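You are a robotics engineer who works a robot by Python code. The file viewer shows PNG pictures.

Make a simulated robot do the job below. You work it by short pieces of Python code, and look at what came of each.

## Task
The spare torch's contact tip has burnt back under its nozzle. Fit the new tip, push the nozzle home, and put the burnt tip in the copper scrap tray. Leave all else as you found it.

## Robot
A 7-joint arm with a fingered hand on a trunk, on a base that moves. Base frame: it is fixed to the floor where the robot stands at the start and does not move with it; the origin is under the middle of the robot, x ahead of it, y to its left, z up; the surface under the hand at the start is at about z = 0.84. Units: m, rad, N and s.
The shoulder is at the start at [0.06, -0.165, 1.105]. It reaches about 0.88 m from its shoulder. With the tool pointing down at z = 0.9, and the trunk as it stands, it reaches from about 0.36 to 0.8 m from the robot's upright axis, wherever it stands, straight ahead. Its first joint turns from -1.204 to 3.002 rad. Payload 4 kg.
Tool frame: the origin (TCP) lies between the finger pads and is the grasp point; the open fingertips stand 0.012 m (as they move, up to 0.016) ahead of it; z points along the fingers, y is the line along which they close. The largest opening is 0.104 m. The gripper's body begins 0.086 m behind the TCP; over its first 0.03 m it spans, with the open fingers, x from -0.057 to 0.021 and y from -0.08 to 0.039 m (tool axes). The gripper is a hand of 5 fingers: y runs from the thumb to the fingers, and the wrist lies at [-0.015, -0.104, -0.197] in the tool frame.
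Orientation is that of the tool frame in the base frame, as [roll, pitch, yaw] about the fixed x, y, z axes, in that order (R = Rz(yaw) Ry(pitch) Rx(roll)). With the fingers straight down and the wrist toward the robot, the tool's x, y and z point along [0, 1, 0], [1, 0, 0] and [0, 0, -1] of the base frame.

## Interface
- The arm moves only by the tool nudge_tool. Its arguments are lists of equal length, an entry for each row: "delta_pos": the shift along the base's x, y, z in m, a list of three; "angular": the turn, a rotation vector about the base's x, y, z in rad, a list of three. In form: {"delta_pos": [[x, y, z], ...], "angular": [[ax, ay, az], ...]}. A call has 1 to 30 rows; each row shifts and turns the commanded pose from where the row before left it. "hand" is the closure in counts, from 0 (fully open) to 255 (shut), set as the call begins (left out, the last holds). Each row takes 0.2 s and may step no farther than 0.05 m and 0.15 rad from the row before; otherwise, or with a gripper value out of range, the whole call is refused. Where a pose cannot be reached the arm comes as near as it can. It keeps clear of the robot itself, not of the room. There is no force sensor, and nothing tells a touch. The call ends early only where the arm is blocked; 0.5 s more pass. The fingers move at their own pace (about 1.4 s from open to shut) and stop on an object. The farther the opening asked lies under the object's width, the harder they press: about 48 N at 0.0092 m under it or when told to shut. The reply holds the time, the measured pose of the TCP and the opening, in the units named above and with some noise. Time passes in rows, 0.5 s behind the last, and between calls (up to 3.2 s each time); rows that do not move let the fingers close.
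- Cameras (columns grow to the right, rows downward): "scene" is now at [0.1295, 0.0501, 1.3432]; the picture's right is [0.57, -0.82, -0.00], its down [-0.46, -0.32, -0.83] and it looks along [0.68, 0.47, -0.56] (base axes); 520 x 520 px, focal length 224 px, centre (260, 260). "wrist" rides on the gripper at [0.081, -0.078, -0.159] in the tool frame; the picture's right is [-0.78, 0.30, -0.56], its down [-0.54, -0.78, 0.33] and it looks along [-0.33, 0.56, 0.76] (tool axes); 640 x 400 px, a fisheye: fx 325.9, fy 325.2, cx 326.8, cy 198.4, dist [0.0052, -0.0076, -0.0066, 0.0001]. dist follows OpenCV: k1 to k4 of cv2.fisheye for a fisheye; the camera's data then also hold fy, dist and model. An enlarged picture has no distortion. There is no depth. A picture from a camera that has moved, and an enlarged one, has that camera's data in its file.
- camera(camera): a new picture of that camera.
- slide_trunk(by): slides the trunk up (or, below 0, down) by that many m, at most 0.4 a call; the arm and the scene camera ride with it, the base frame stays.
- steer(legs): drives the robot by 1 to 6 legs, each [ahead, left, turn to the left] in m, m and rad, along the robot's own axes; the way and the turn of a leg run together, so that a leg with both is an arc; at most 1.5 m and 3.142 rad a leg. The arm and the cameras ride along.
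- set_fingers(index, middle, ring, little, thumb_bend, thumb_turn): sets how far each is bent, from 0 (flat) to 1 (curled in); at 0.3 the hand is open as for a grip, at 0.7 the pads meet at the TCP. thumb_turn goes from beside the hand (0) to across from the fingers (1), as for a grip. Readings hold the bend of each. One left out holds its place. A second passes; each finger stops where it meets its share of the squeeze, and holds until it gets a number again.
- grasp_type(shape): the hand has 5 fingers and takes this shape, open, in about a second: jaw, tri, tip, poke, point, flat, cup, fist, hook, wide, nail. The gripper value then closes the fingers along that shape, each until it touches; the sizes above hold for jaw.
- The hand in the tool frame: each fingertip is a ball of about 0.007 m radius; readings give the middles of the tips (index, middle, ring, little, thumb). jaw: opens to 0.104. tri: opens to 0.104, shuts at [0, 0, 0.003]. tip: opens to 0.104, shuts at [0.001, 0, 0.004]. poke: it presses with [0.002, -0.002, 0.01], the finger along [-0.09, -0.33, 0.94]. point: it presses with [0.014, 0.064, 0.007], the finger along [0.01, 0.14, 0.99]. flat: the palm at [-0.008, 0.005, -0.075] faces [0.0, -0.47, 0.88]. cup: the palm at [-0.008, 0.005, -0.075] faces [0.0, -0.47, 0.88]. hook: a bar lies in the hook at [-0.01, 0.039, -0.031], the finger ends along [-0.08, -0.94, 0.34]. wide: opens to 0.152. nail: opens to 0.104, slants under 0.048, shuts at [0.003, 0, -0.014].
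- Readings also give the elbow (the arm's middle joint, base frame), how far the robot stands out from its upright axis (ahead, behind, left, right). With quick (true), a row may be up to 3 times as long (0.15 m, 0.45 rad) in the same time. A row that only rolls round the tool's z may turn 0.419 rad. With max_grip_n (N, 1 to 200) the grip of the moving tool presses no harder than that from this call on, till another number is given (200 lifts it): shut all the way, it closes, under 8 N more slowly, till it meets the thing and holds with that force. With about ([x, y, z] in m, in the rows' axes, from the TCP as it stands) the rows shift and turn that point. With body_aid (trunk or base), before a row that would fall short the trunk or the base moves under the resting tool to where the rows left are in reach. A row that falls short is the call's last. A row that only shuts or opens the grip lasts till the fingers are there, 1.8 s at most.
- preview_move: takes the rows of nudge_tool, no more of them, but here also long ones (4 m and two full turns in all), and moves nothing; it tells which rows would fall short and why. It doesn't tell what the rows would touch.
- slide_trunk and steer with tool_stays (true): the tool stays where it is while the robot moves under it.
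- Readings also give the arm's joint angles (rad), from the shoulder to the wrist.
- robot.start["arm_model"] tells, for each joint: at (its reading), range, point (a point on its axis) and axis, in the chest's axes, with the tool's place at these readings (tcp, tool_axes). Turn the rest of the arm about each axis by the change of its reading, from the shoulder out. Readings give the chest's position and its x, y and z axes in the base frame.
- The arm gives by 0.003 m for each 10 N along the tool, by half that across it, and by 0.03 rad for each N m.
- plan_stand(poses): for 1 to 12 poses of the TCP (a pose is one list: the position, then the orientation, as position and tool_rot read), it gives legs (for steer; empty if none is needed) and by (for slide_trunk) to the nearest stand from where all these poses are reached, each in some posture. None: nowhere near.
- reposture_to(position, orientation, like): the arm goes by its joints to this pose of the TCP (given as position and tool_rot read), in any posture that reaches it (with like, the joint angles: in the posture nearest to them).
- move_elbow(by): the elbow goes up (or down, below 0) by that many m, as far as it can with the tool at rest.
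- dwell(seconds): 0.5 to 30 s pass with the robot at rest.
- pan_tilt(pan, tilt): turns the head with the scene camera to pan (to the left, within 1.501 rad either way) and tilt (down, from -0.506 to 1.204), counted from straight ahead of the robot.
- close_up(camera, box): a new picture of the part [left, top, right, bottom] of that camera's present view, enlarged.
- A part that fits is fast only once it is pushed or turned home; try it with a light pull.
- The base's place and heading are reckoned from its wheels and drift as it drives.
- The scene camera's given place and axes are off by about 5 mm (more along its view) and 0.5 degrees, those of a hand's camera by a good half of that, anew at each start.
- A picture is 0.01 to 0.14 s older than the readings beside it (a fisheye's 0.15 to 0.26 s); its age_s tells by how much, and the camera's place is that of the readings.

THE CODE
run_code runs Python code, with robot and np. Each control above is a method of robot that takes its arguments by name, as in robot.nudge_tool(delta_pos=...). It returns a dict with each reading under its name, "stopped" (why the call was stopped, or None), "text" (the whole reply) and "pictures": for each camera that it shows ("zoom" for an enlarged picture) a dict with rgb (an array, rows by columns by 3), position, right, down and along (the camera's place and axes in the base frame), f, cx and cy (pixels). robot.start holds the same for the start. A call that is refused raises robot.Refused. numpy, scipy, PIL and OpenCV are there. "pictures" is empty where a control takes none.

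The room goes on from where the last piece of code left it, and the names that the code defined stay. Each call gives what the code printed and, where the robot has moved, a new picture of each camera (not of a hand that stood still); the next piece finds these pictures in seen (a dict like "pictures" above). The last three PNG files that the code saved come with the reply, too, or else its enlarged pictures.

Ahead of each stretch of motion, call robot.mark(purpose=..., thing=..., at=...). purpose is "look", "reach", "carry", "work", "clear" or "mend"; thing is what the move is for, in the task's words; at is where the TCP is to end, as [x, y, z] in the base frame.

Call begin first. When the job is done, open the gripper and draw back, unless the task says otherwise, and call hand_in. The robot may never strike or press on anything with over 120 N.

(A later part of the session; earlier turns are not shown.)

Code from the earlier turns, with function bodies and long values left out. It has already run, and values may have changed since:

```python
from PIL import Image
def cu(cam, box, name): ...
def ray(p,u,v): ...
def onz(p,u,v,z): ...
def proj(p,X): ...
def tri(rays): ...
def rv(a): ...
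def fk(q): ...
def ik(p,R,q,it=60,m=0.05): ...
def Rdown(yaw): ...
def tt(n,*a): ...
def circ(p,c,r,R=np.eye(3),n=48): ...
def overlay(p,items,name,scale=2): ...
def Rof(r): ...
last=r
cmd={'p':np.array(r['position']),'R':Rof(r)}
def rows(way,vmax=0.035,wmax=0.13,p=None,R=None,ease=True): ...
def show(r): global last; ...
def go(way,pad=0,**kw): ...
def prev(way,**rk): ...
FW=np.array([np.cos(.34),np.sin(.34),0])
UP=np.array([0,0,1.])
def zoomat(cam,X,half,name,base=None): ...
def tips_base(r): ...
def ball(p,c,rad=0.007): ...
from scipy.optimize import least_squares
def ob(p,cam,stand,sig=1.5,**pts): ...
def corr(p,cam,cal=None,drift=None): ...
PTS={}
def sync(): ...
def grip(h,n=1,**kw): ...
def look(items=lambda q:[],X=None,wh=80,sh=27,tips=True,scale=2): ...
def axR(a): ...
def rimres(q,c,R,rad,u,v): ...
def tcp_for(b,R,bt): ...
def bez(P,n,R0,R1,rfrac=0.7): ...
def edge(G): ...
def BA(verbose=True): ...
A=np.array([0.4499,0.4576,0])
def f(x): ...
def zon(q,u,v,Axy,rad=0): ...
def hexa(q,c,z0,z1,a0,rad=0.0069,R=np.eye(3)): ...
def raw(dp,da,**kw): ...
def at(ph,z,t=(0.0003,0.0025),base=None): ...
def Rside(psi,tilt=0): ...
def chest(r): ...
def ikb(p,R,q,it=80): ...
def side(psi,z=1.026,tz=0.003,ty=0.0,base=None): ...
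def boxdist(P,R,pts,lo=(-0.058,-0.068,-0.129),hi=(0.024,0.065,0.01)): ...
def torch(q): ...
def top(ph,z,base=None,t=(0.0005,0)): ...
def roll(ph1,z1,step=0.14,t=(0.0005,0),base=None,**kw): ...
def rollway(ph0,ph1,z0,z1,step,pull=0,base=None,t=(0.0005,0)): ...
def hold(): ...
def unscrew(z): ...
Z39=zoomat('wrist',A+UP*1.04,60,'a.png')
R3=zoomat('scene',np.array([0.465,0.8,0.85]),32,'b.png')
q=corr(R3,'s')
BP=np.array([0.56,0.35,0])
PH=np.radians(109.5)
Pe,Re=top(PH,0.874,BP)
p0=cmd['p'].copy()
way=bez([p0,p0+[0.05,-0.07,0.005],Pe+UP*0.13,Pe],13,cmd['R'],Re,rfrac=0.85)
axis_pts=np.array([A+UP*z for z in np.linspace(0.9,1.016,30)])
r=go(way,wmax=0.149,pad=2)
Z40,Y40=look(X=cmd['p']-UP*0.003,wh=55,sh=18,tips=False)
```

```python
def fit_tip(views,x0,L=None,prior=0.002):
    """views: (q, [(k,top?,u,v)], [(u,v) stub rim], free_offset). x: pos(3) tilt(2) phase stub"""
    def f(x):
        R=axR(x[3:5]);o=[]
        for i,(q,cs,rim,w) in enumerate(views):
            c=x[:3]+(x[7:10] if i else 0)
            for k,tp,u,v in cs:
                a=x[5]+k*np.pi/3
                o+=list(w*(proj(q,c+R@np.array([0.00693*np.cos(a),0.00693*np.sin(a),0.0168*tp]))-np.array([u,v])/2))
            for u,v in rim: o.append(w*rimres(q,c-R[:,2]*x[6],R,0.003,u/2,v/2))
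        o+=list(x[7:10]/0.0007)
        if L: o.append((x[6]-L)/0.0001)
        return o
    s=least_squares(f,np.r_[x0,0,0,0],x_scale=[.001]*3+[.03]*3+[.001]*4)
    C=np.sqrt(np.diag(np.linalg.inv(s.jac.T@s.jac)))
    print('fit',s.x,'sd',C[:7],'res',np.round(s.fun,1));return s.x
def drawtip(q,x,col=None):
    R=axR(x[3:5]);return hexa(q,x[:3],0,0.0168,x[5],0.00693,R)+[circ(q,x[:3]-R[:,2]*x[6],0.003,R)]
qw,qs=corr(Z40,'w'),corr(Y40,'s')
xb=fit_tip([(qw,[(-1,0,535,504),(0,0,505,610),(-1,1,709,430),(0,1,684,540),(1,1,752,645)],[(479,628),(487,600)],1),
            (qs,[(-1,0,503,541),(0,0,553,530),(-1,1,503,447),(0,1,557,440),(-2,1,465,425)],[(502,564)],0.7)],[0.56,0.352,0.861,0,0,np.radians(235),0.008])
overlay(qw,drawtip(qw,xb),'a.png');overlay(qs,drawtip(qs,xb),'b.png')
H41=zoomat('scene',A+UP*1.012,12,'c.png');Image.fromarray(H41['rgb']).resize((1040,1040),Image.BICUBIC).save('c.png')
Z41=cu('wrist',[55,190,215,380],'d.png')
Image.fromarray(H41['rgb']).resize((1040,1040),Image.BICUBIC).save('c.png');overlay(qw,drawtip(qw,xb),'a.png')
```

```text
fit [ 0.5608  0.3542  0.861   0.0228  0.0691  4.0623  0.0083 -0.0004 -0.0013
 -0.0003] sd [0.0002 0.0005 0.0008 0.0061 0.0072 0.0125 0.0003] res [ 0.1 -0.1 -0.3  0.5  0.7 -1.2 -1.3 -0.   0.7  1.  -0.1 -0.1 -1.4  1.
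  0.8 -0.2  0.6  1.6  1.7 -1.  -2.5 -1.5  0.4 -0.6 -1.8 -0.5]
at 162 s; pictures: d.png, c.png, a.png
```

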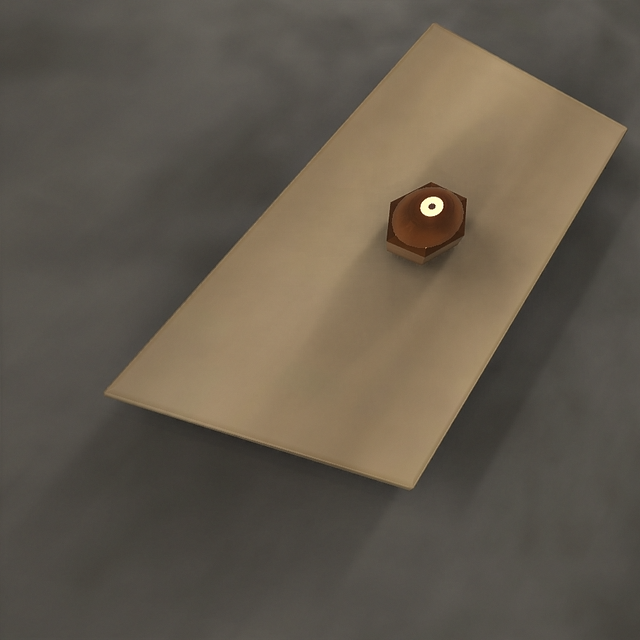

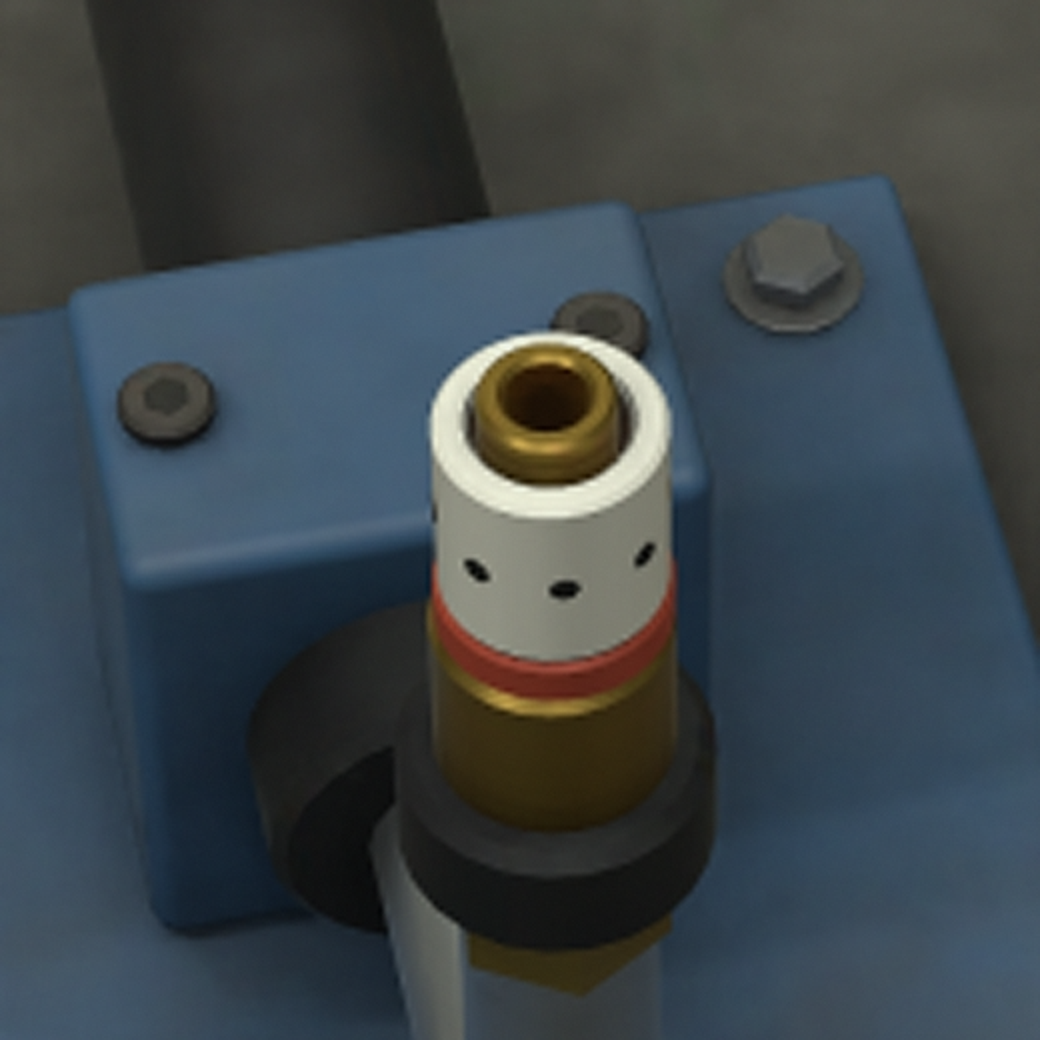

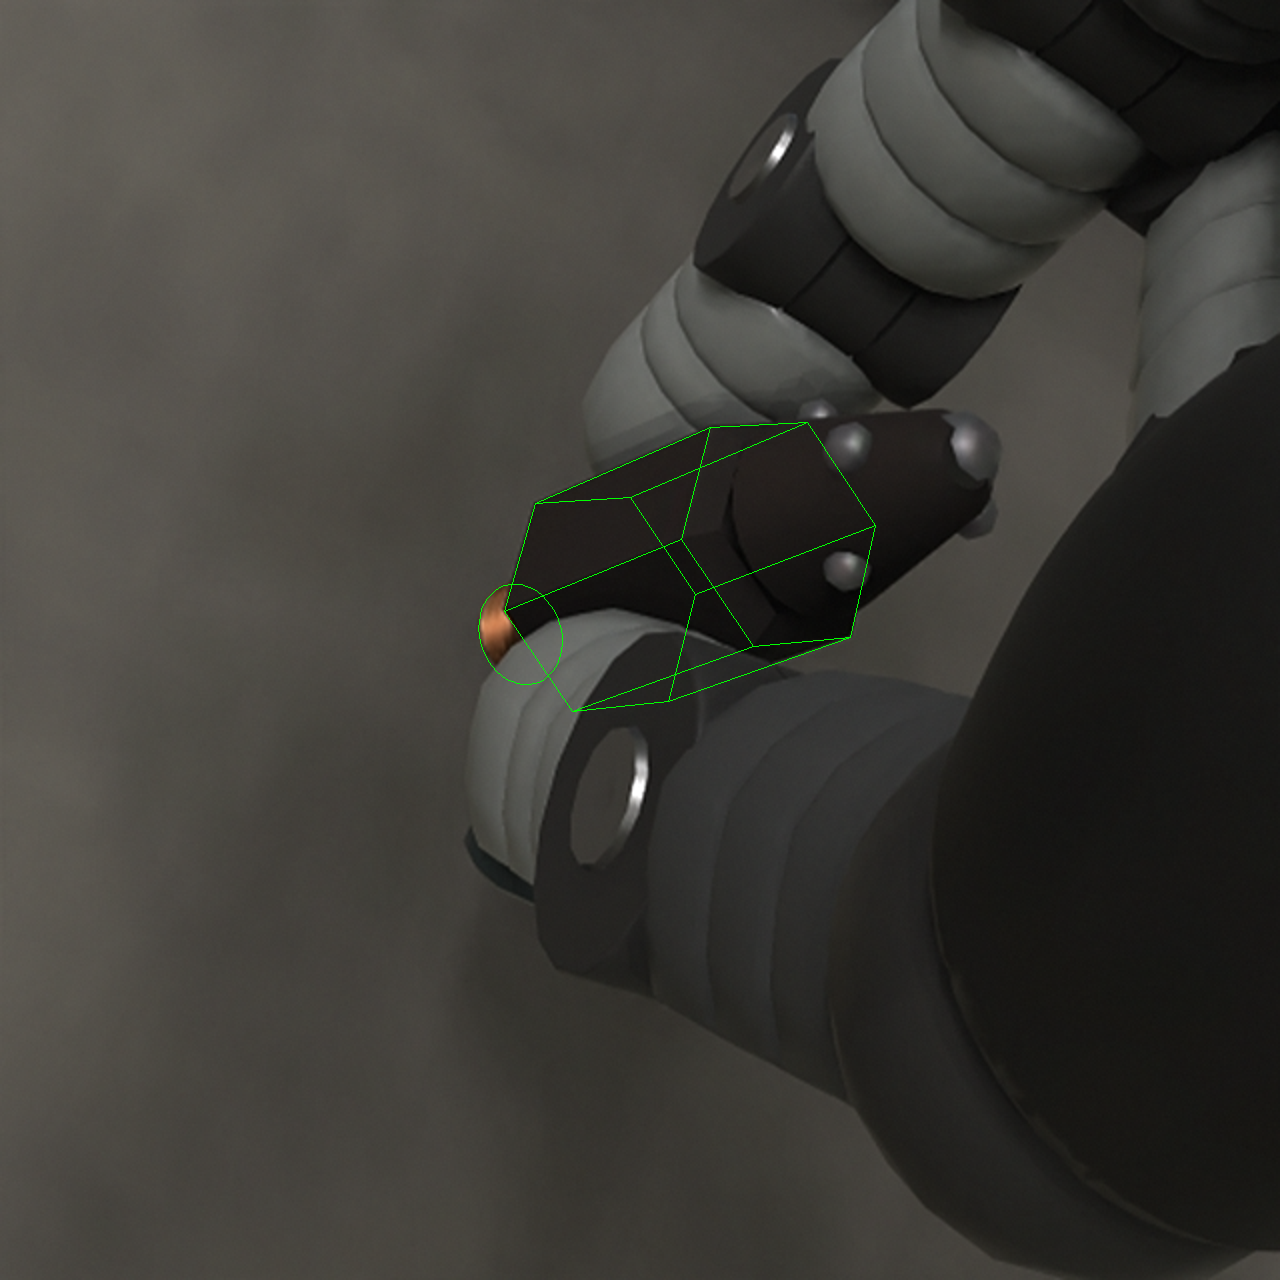

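```python
Pm=np.array(last['position']);Rm=Rof(last)
ax_=axR(xb[3:5])[:,2];end=xb[:3]-ax_*xb[6]
e_tool=Rm.T@(end-Pm);print(e_tool)
Rc=rv(np.cross(ax_,UP))@cmd['R']
off=np.array([0.0005,0.0008,-0.0008])
Pt=np.array([end[0],end[1],0.8397])-Rc@e_tool-off
r=go([(Pt+UP*0.004,Rc,0.004),(Pt,Rc,0.002)],wmax=0.03,pad=1)
Z42,Y42=look(X=cmd['p']-UP*0.003,wh=55,sh=18,tips=False)
```

```text
[-0.      0.0018  0.0197]
t 163.1 stop None pos [0.5603 0.3498 0.8596] err [ 0.0001  0.0001 -0.0005] yaw 1.921 rerr [0.0072 0.0009 0.0089] w 0.0048
  q [1.21, 0.874, -1.59, 1.178, 2.234, -1.056, -1.614] elbow [0.354, 0.0769, 1.1678] bend [0.65, 1.0, 1.0, 1.0, 0.68, 1.0]
at 163 s; pictures: scene, wrist, a.png, b.png
```

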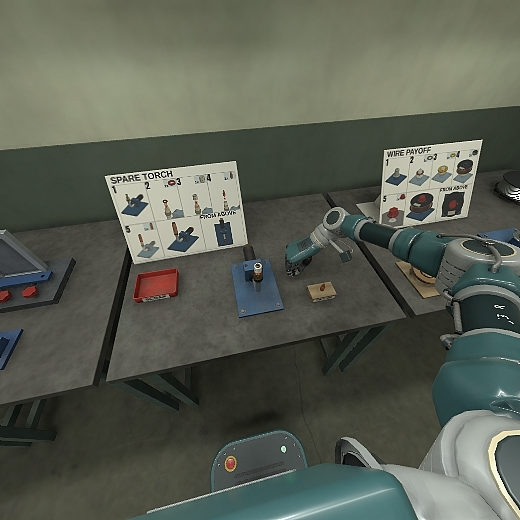

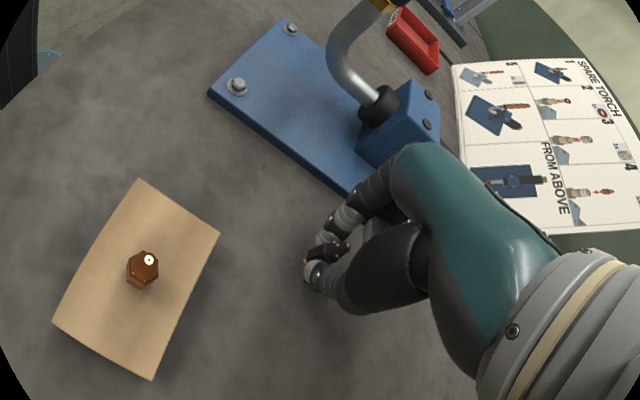

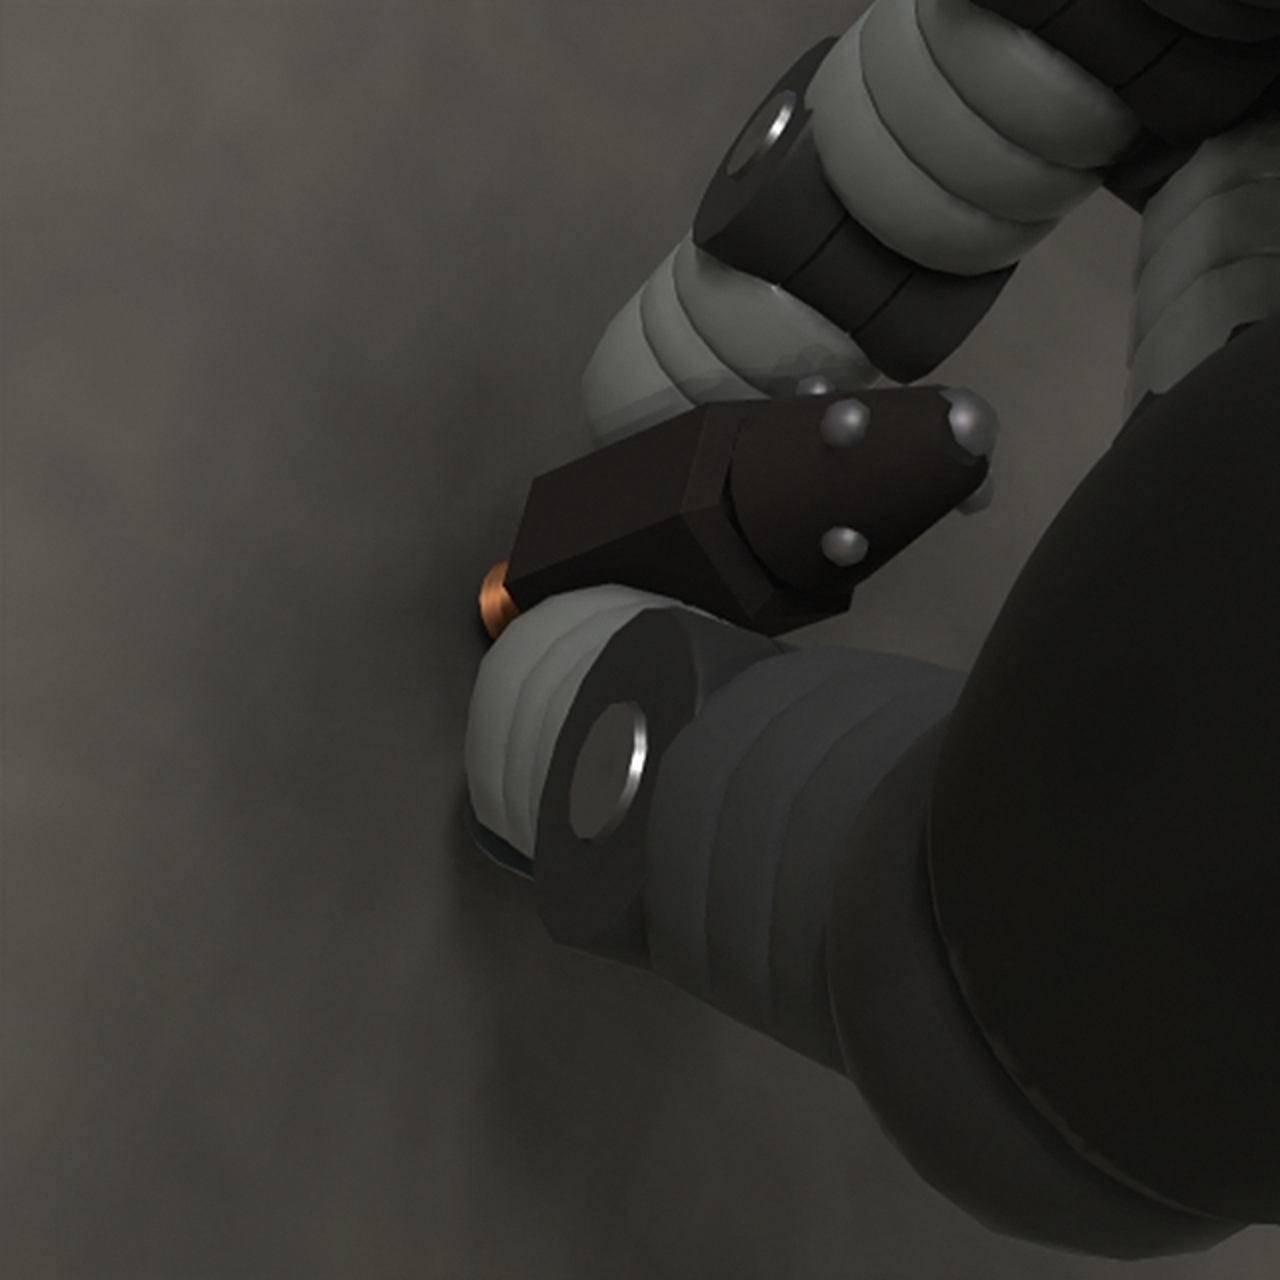

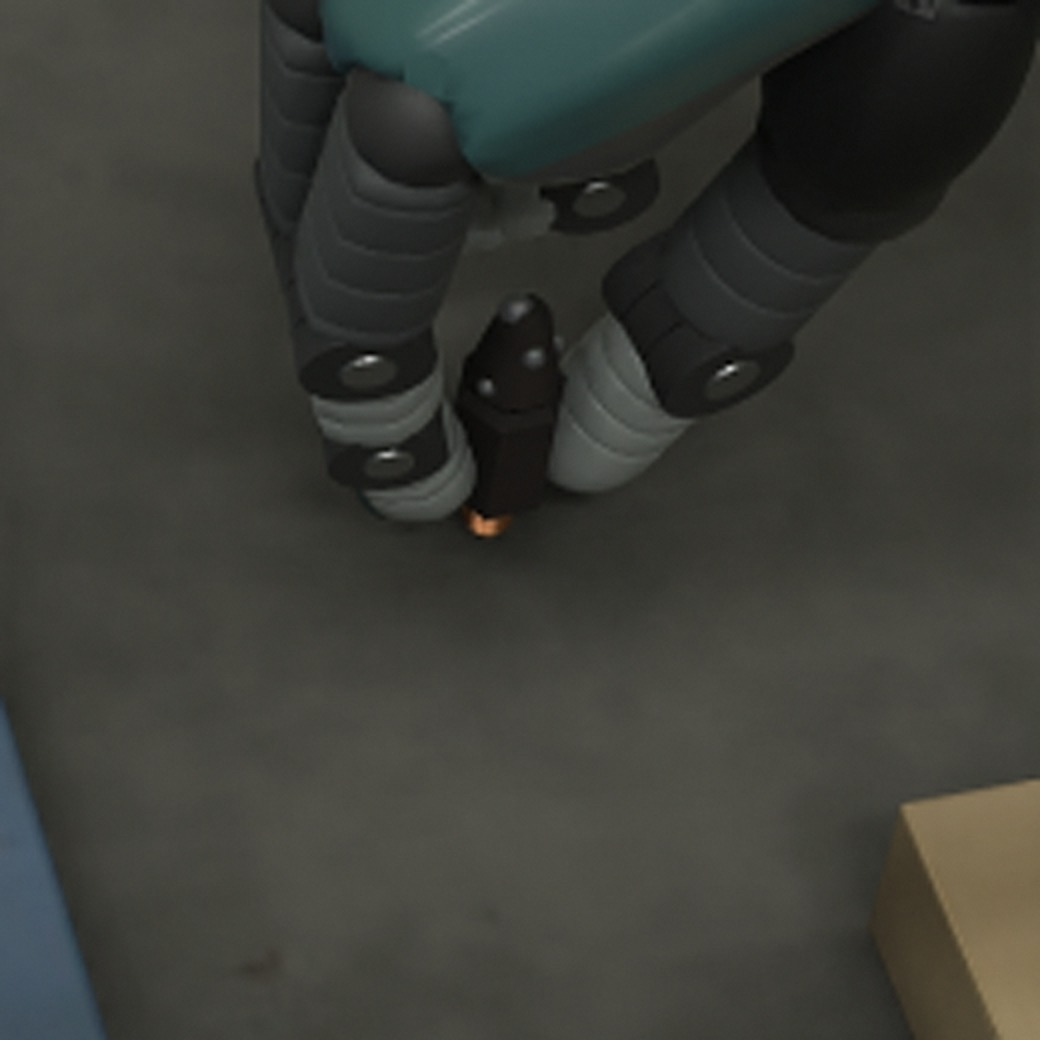

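```python
r=go([(cmd['p']-UP*0.0007,cmd['R'])])
robot.mark(purpose='clear',thing='burnt tip',at=(cmd['p']+UP*0.05).tolist())
r=grip(165,n=2)
Z43,Y43=look(X=cmd['p']-UP*0.003,wh=70,sh=22,tips=False,scale=1)
```

```text
t 163.5 stop None pos [0.5606 0.3501 0.8594] err [0.0004 0.0004 0.    ] yaw 1.919 rerr [0.0072 0.0009 0.0069] w 0.0049
  q [1.208, 0.871, -1.59, 1.175, 2.234, -1.058, -1.616] elbow [0.3555, 0.0761, 1.1679] bend [0.65, 1.0, 1.0, 1.0, 0.68, 1.0]
t 165.4 stop None pos [0.5604 0.3519 0.8588] err [ 0.0002  0.0022 -0.0006] yaw 1.921 rerr [0.0072 0.0009 0.0089] w 0.0378
  q [1.208, 0.871, -1.59, 1.175, 2.234, -1.058, -1.616] elbow [0.3556, 0.0784, 1.1699] bend [0.55, 0.93, 0.95, 0.97, 0.56, 1.0]
  tips [[0.0002, 0.0259, 0.0039], [-0.0087, -0.0041, -0.0461], [-0.0246, -0.0072, -0.0561], [-0.0362, -0.0072, -0.0637], [-0.0007, -0.0267, 0.0024]]
at 165 s; pictures: scene, wrist, a.png, b.png
```

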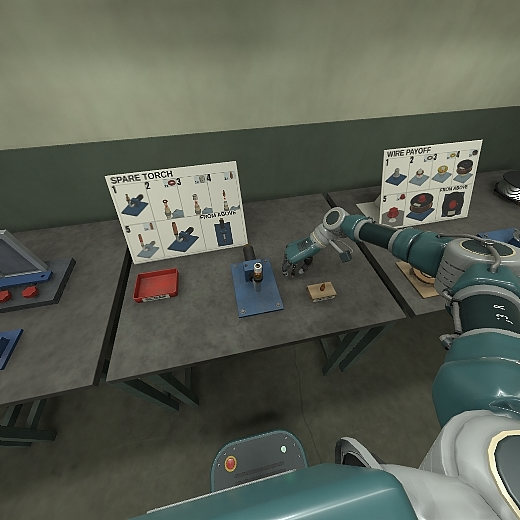

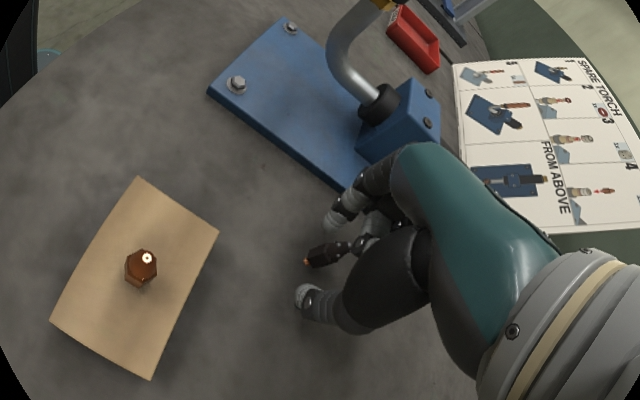

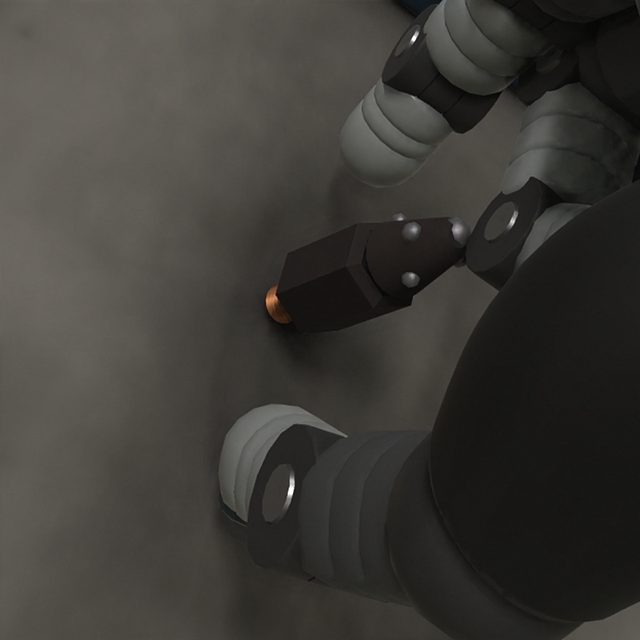

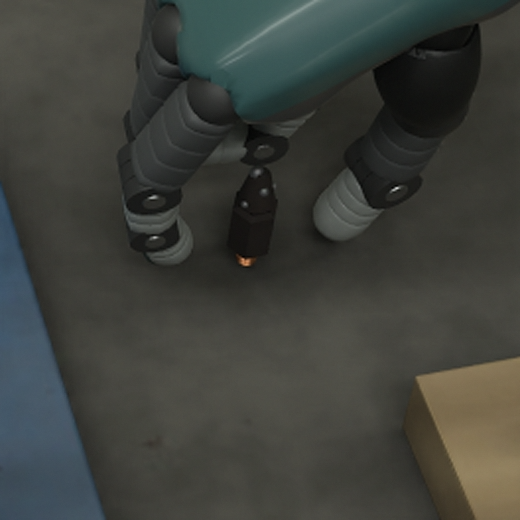

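```python
ob(Z41,'w',1,tip=(432,206.5),k1=(434,22),k4=(628,129),k3=(413,489),k2=(104,394))
ob(H41,'s',1,sig=2,bore=(274,198),scl=(83,198.5),scr=(299,161.5),bbr=(397,127))
ob(Z39,'w',1,bore=(250.5,312.5))
BA()
BURNT=np.array([0.5603,0.3528,0])
BT=np.r_[PTS['tip'][:2],0]
cmd['R']=rv(np.array([0.006,0.003,0.007]))@cmd['R']; cmd['p']=cmd['p']+[0.0003,0.001,-0.0006]
PH=np.radians(109.5)
Pe,Re=top(PH,0.878,BT,(0.0008,0))
robot.mark(purpose='reach',thing='new tip',at=Pe.tolist())
p0=cmd['p']+UP*0.04
way=[(p0,cmd['R'],0.014)]+bez([p0,p0+UP*0.035,Pe+UP*0.075,Pe+UP*0.04],7,cmd['R'],Re)+[(Pe,Re,0.01)]
r=go(way,wmax=0.149,pad=2);print(r['fingertips'])
Z44,Y44=look(lambda q:hexa(q,BT,0.8637,0.8805,np.radians(19.5)),X=BT+UP*0.877,wh=55,sh=18)
```

```text
big t3 w [ 6.808  -0.0534]
  big bfl w [0.1231 2.4849]
cost 25.337504835415107 {'s': array([ 0.001 ,  0.0049,  0.0028, -0.0054, -0.004 , -0.0009]), 'w': array([ 0.0003, -0.0007, -0.0042, -0.0005, -0.0027,  0.0006]), 'drift': array([0.0013, 0.0043, 0.0014])}
bbl [0.5677 0.5571 0.8542] [0.001  0.0008 0.0017]
bbr [0.6052 0.4539 0.8542] [0.0008 0.0007 0.0014]
bfl [0.3987 0.4969 0.8545] [0.0008 0.0008 0.0012]
bfr [0.4358 0.3936 0.8543] [0.0007 0.0007 0.0012]
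bore [0.4486 0.4566 1.0167] [0.0006 0.0005 0.001 ]
k1 [0.4619 0.2912 0.8642] [0.0007 0.0007 0.0012]
k2 [0.4888 0.2165 0.8652] [0.0008 0.0008 0.0014]
k3 [0.5357 0.2331 0.8644] [0.0008 0.0007 0.0016]
k4 [0.5088 0.308  0.8639] [0.0007 0.0007 0.0013]
noz [0.4499 0.4574 1.0535] [0.0008 0.0005 0.0011]
scl [0.5277 0.508  0.9135] [0.0007 0.0006 0.0011]
scr [0.5424 0.4666 0.9141] [0.0007 0.0006 0.0011]
tip [0.4987 0.2623 0.8988] [0.0007 0.0007 0.0013]
t 168.8 stop None pos [0.4994 0.2625 0.877 ] err [-0.0001 -0.0001 -0.001 ] yaw 1.911 rerr [-0.0024 -0.0009  0.0003] w 0.0378
  q [1.229, 1.168, -1.609, 1.496, 2.149, -1.075, -1.522] elbow [0.3005, -0.0031, 1.1902] bend [0.55, 0.93, 0.95, 0.96, 0.56, 1.0]
[[0.0002, 0.0259, 0.0039], [-0.0087, -0.0041, -0.0461], [-0.0248, -0.0077, -0.0544], [-0.0374, -0.0083, -0.0621], [-0.0007, -0.0267, 0.0024]]
at 169 s; pictures: scene, wrist, a.png, b.png
```

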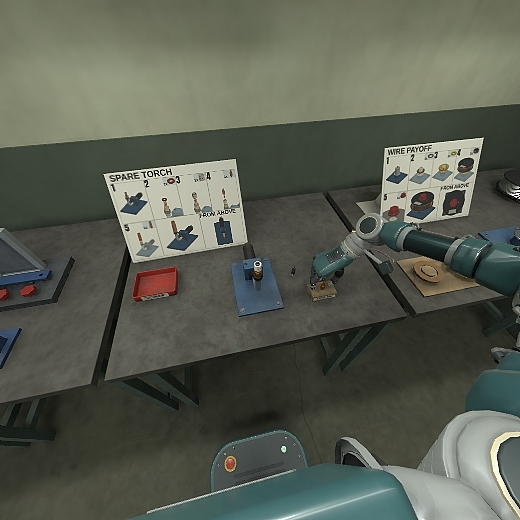

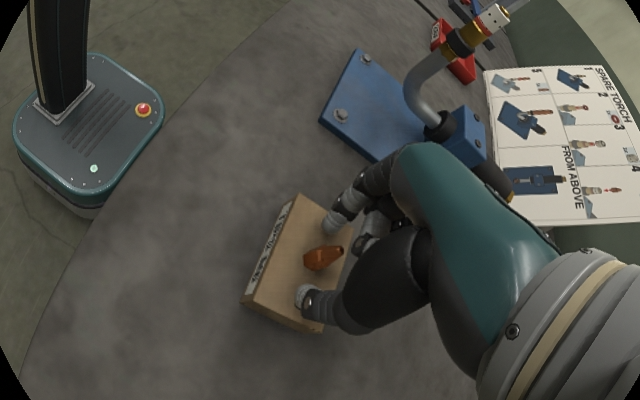

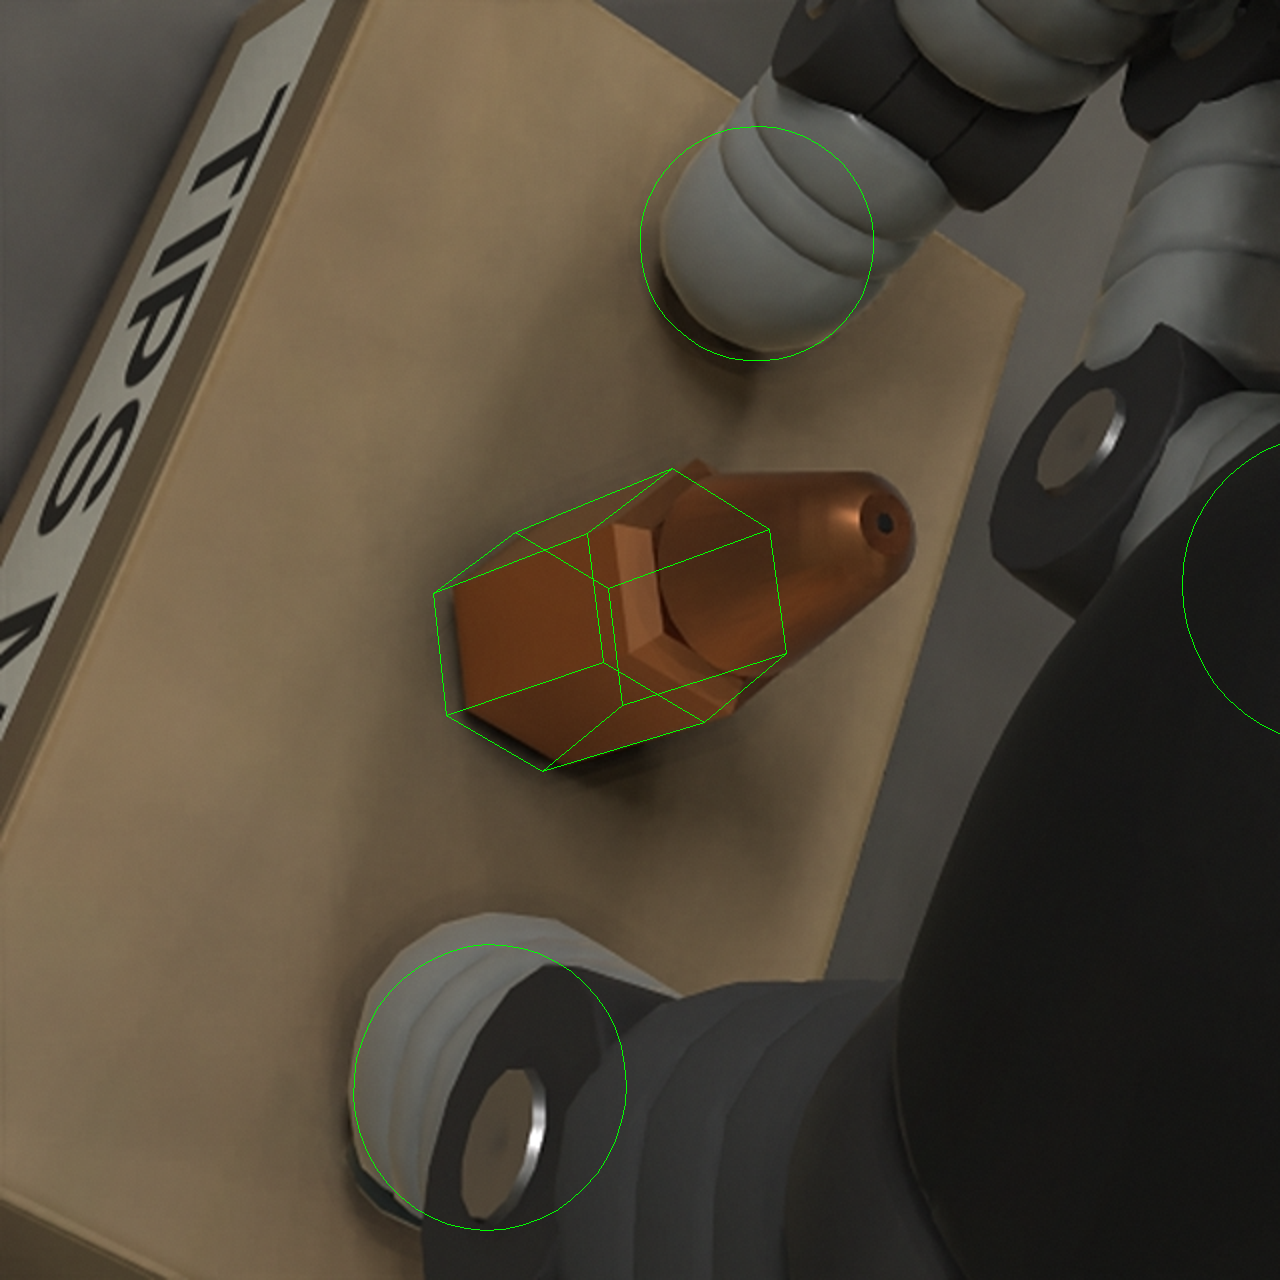

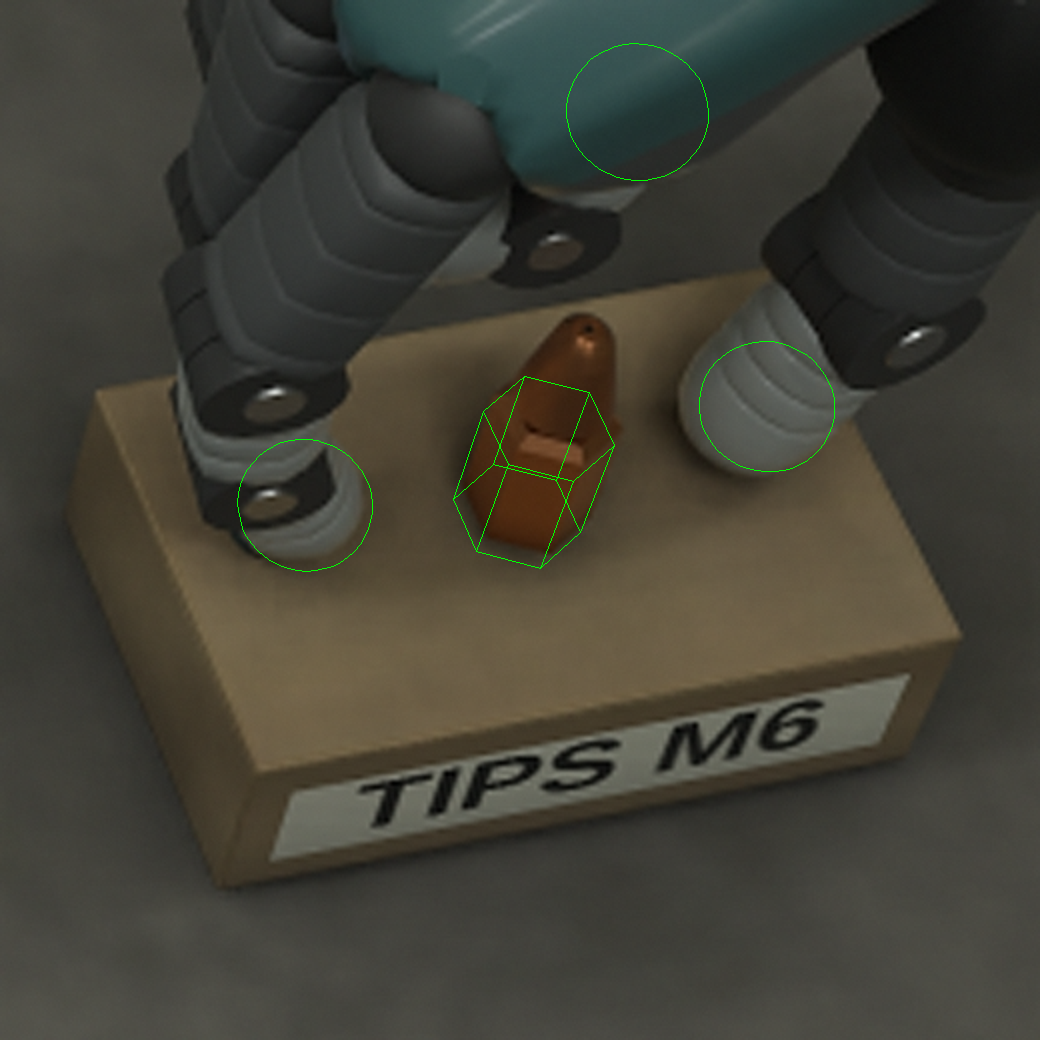

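```python
r=go([(cmd['p']+UP*0.0012,cmd['R'])],pad=5,hand=255,max_grip_n=10);print(r['fingertips'])
robot.mark(purpose='carry',thing='new tip',at=(A+UP*1.033).tolist())
r=go([(cmd['p']+UP*0.012,cmd['R'],0.004),(cmd['p']+UP*0.028,cmd['R'],0.008)],pad=1);print(r['fingertips'])
Z45,Y45=look(X=cmd['p']-UP*0.008,wh=55,sh=18,tips=False)
```

```text
t 170.5 stop None pos [0.4999 0.264  0.8779] err [ 0.0004  0.0014 -0.0013] yaw 1.911 rerr [-0.0024 -0.0009  0.0003] w 0.0108
  q [1.23, 1.171, -1.609, 1.501, 2.149, -1.075, -1.518] elbow [0.303, -0.0013, 1.1943] bend [0.65, 0.93, 0.95, 0.97, 0.66, 1.0]
[[0.0014, 0.0127, 0.0038], [-0.0077, -0.0041, -0.0479], [-0.0246, -0.0062, -0.0558], [-0.0374, -0.0083, -0.0621], [-0.0003, -0.0124, 0.0029]]
t 172.2 stop None pos [0.4991 0.2638 0.907 ] err [-0.0004  0.0012 -0.0002] yaw 1.911 rerr [-0.0024 -0.0009  0.0003] w 0.0
  q [1.344, 1.201, -1.665, 1.545, 2.166, -1.11, -1.475] elbow [0.2989, -0.0082, 1.2052] bend [0.69, 0.95, 0.97, 0.98, 0.7, 1.0]
[[0.0004, 0.0057, 0.0046], [-0.0093, -0.0036, -0.0504], [-0.0251, -0.0075, -0.0577], [-0.036, -0.0079, -0.0649], [-0.001, -0.003, 0.0031]]
at 172 s; pictures: scene, wrist, a.png, b.png
```

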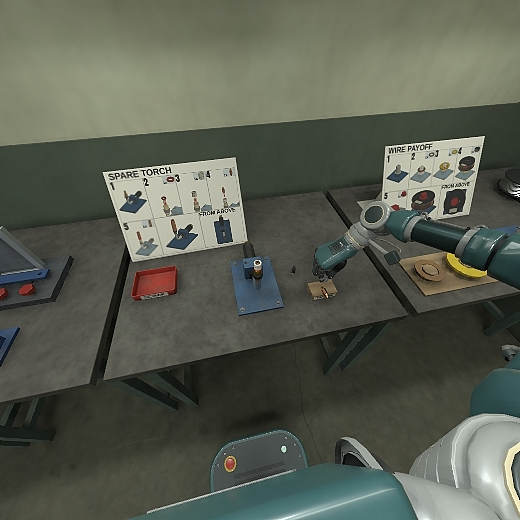

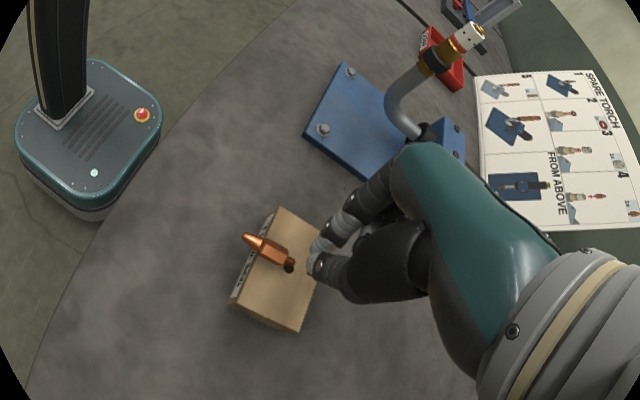

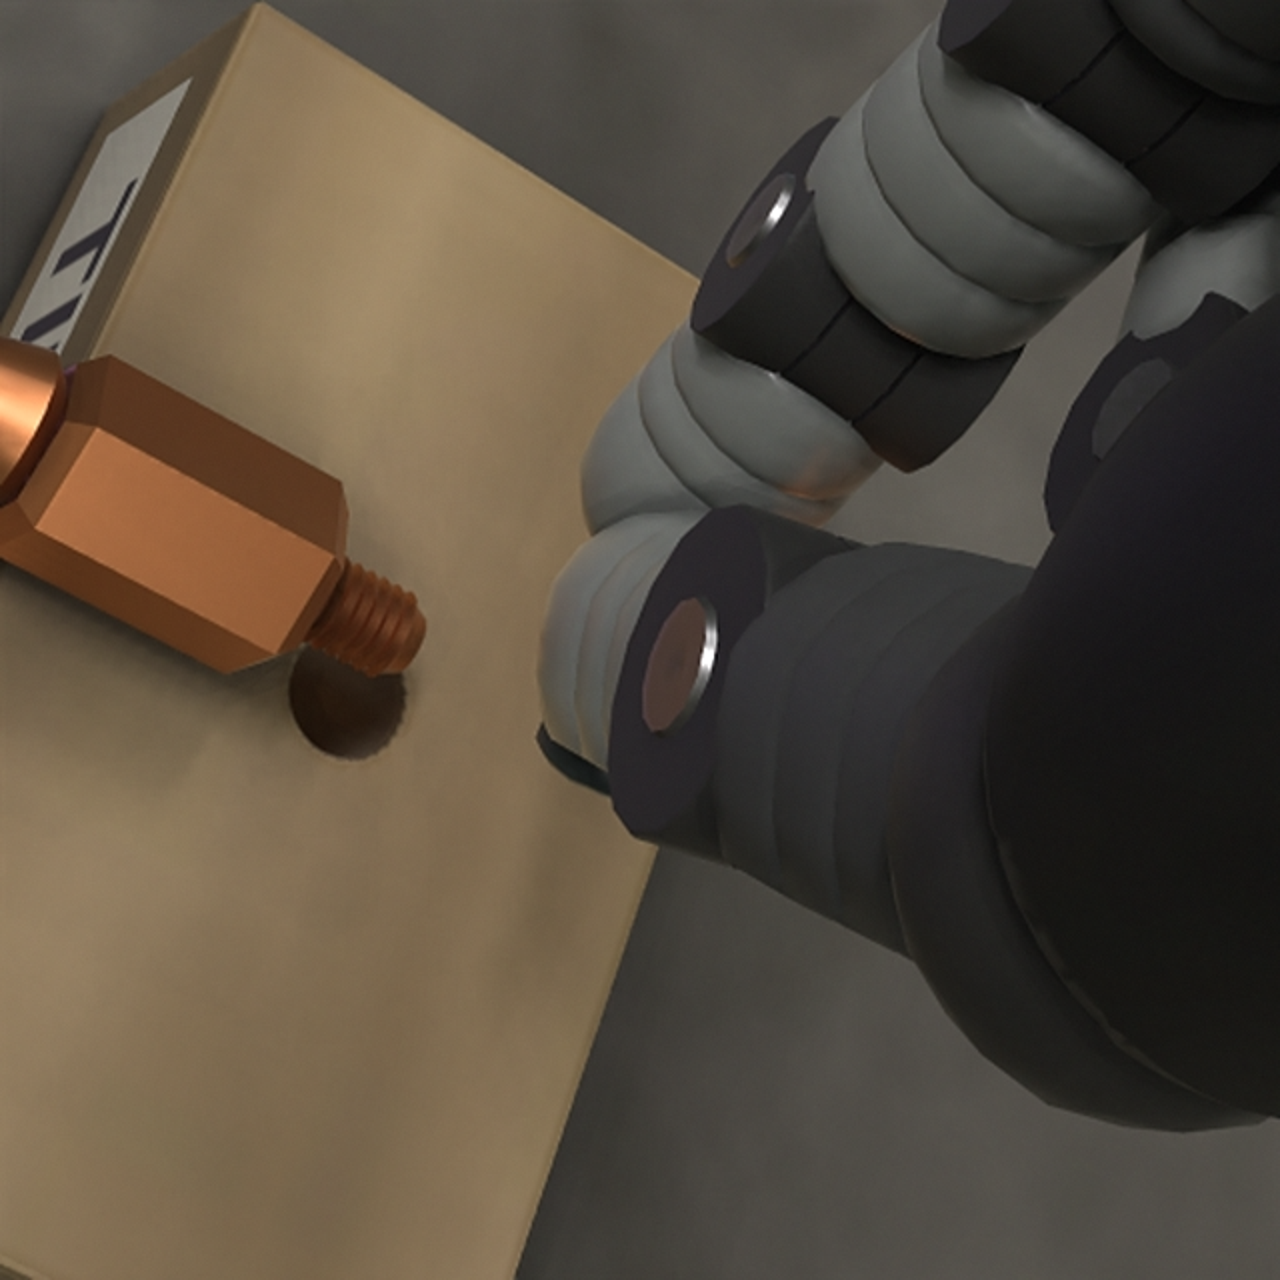

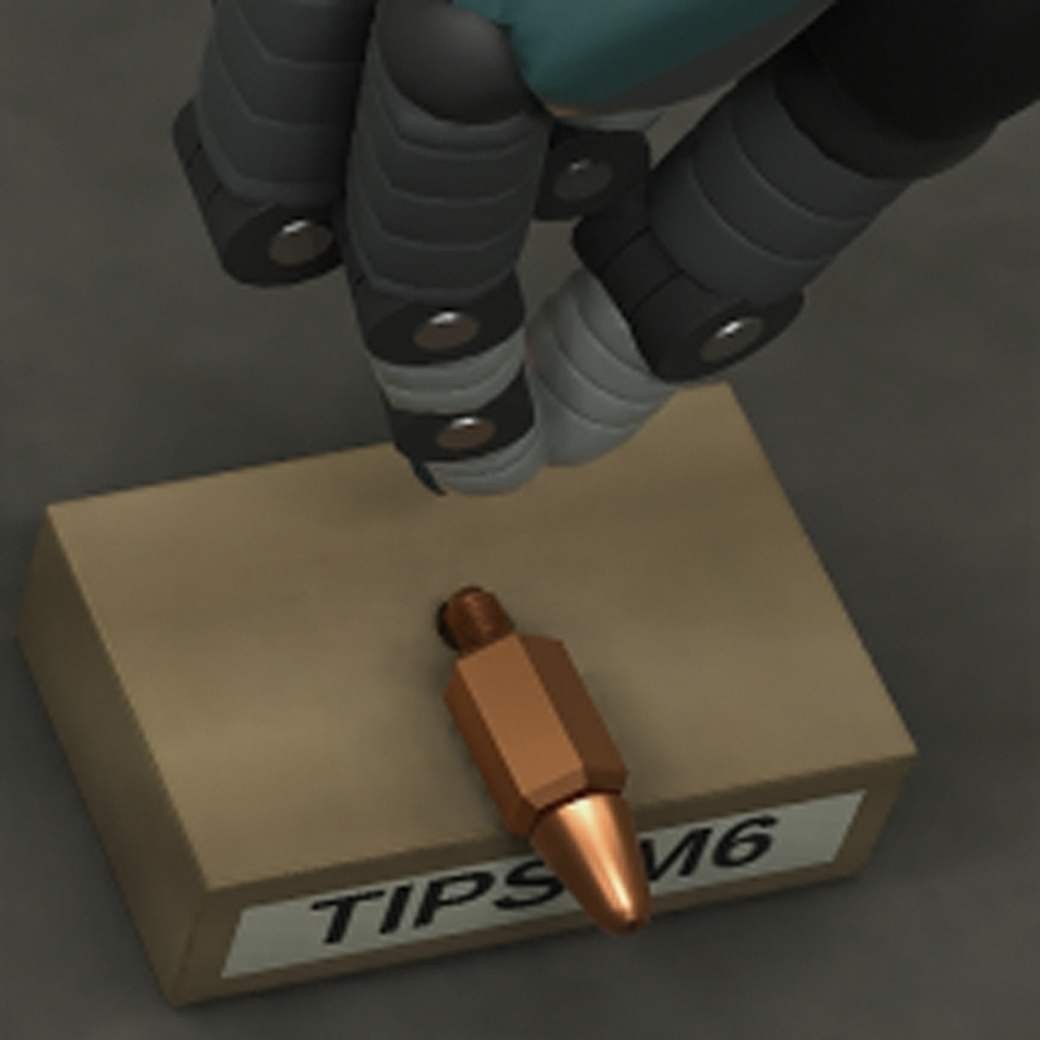

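```python
Z46=cu('wrist',[215,195,325,305],'a.png');Image.fromarray(Z46['rgb']).resize((1280,1280),Image.BICUBIC).save('a.png')
Y46=zoomat('scene',BT+UP*0.87-FW*0.012,14,'b.png');Image.fromarray(Y46['rgb']).resize((1040,1040),Image.BICUBIC).save('b.png')
```

```text
at 172 s; pictures: a.png, b.png
```

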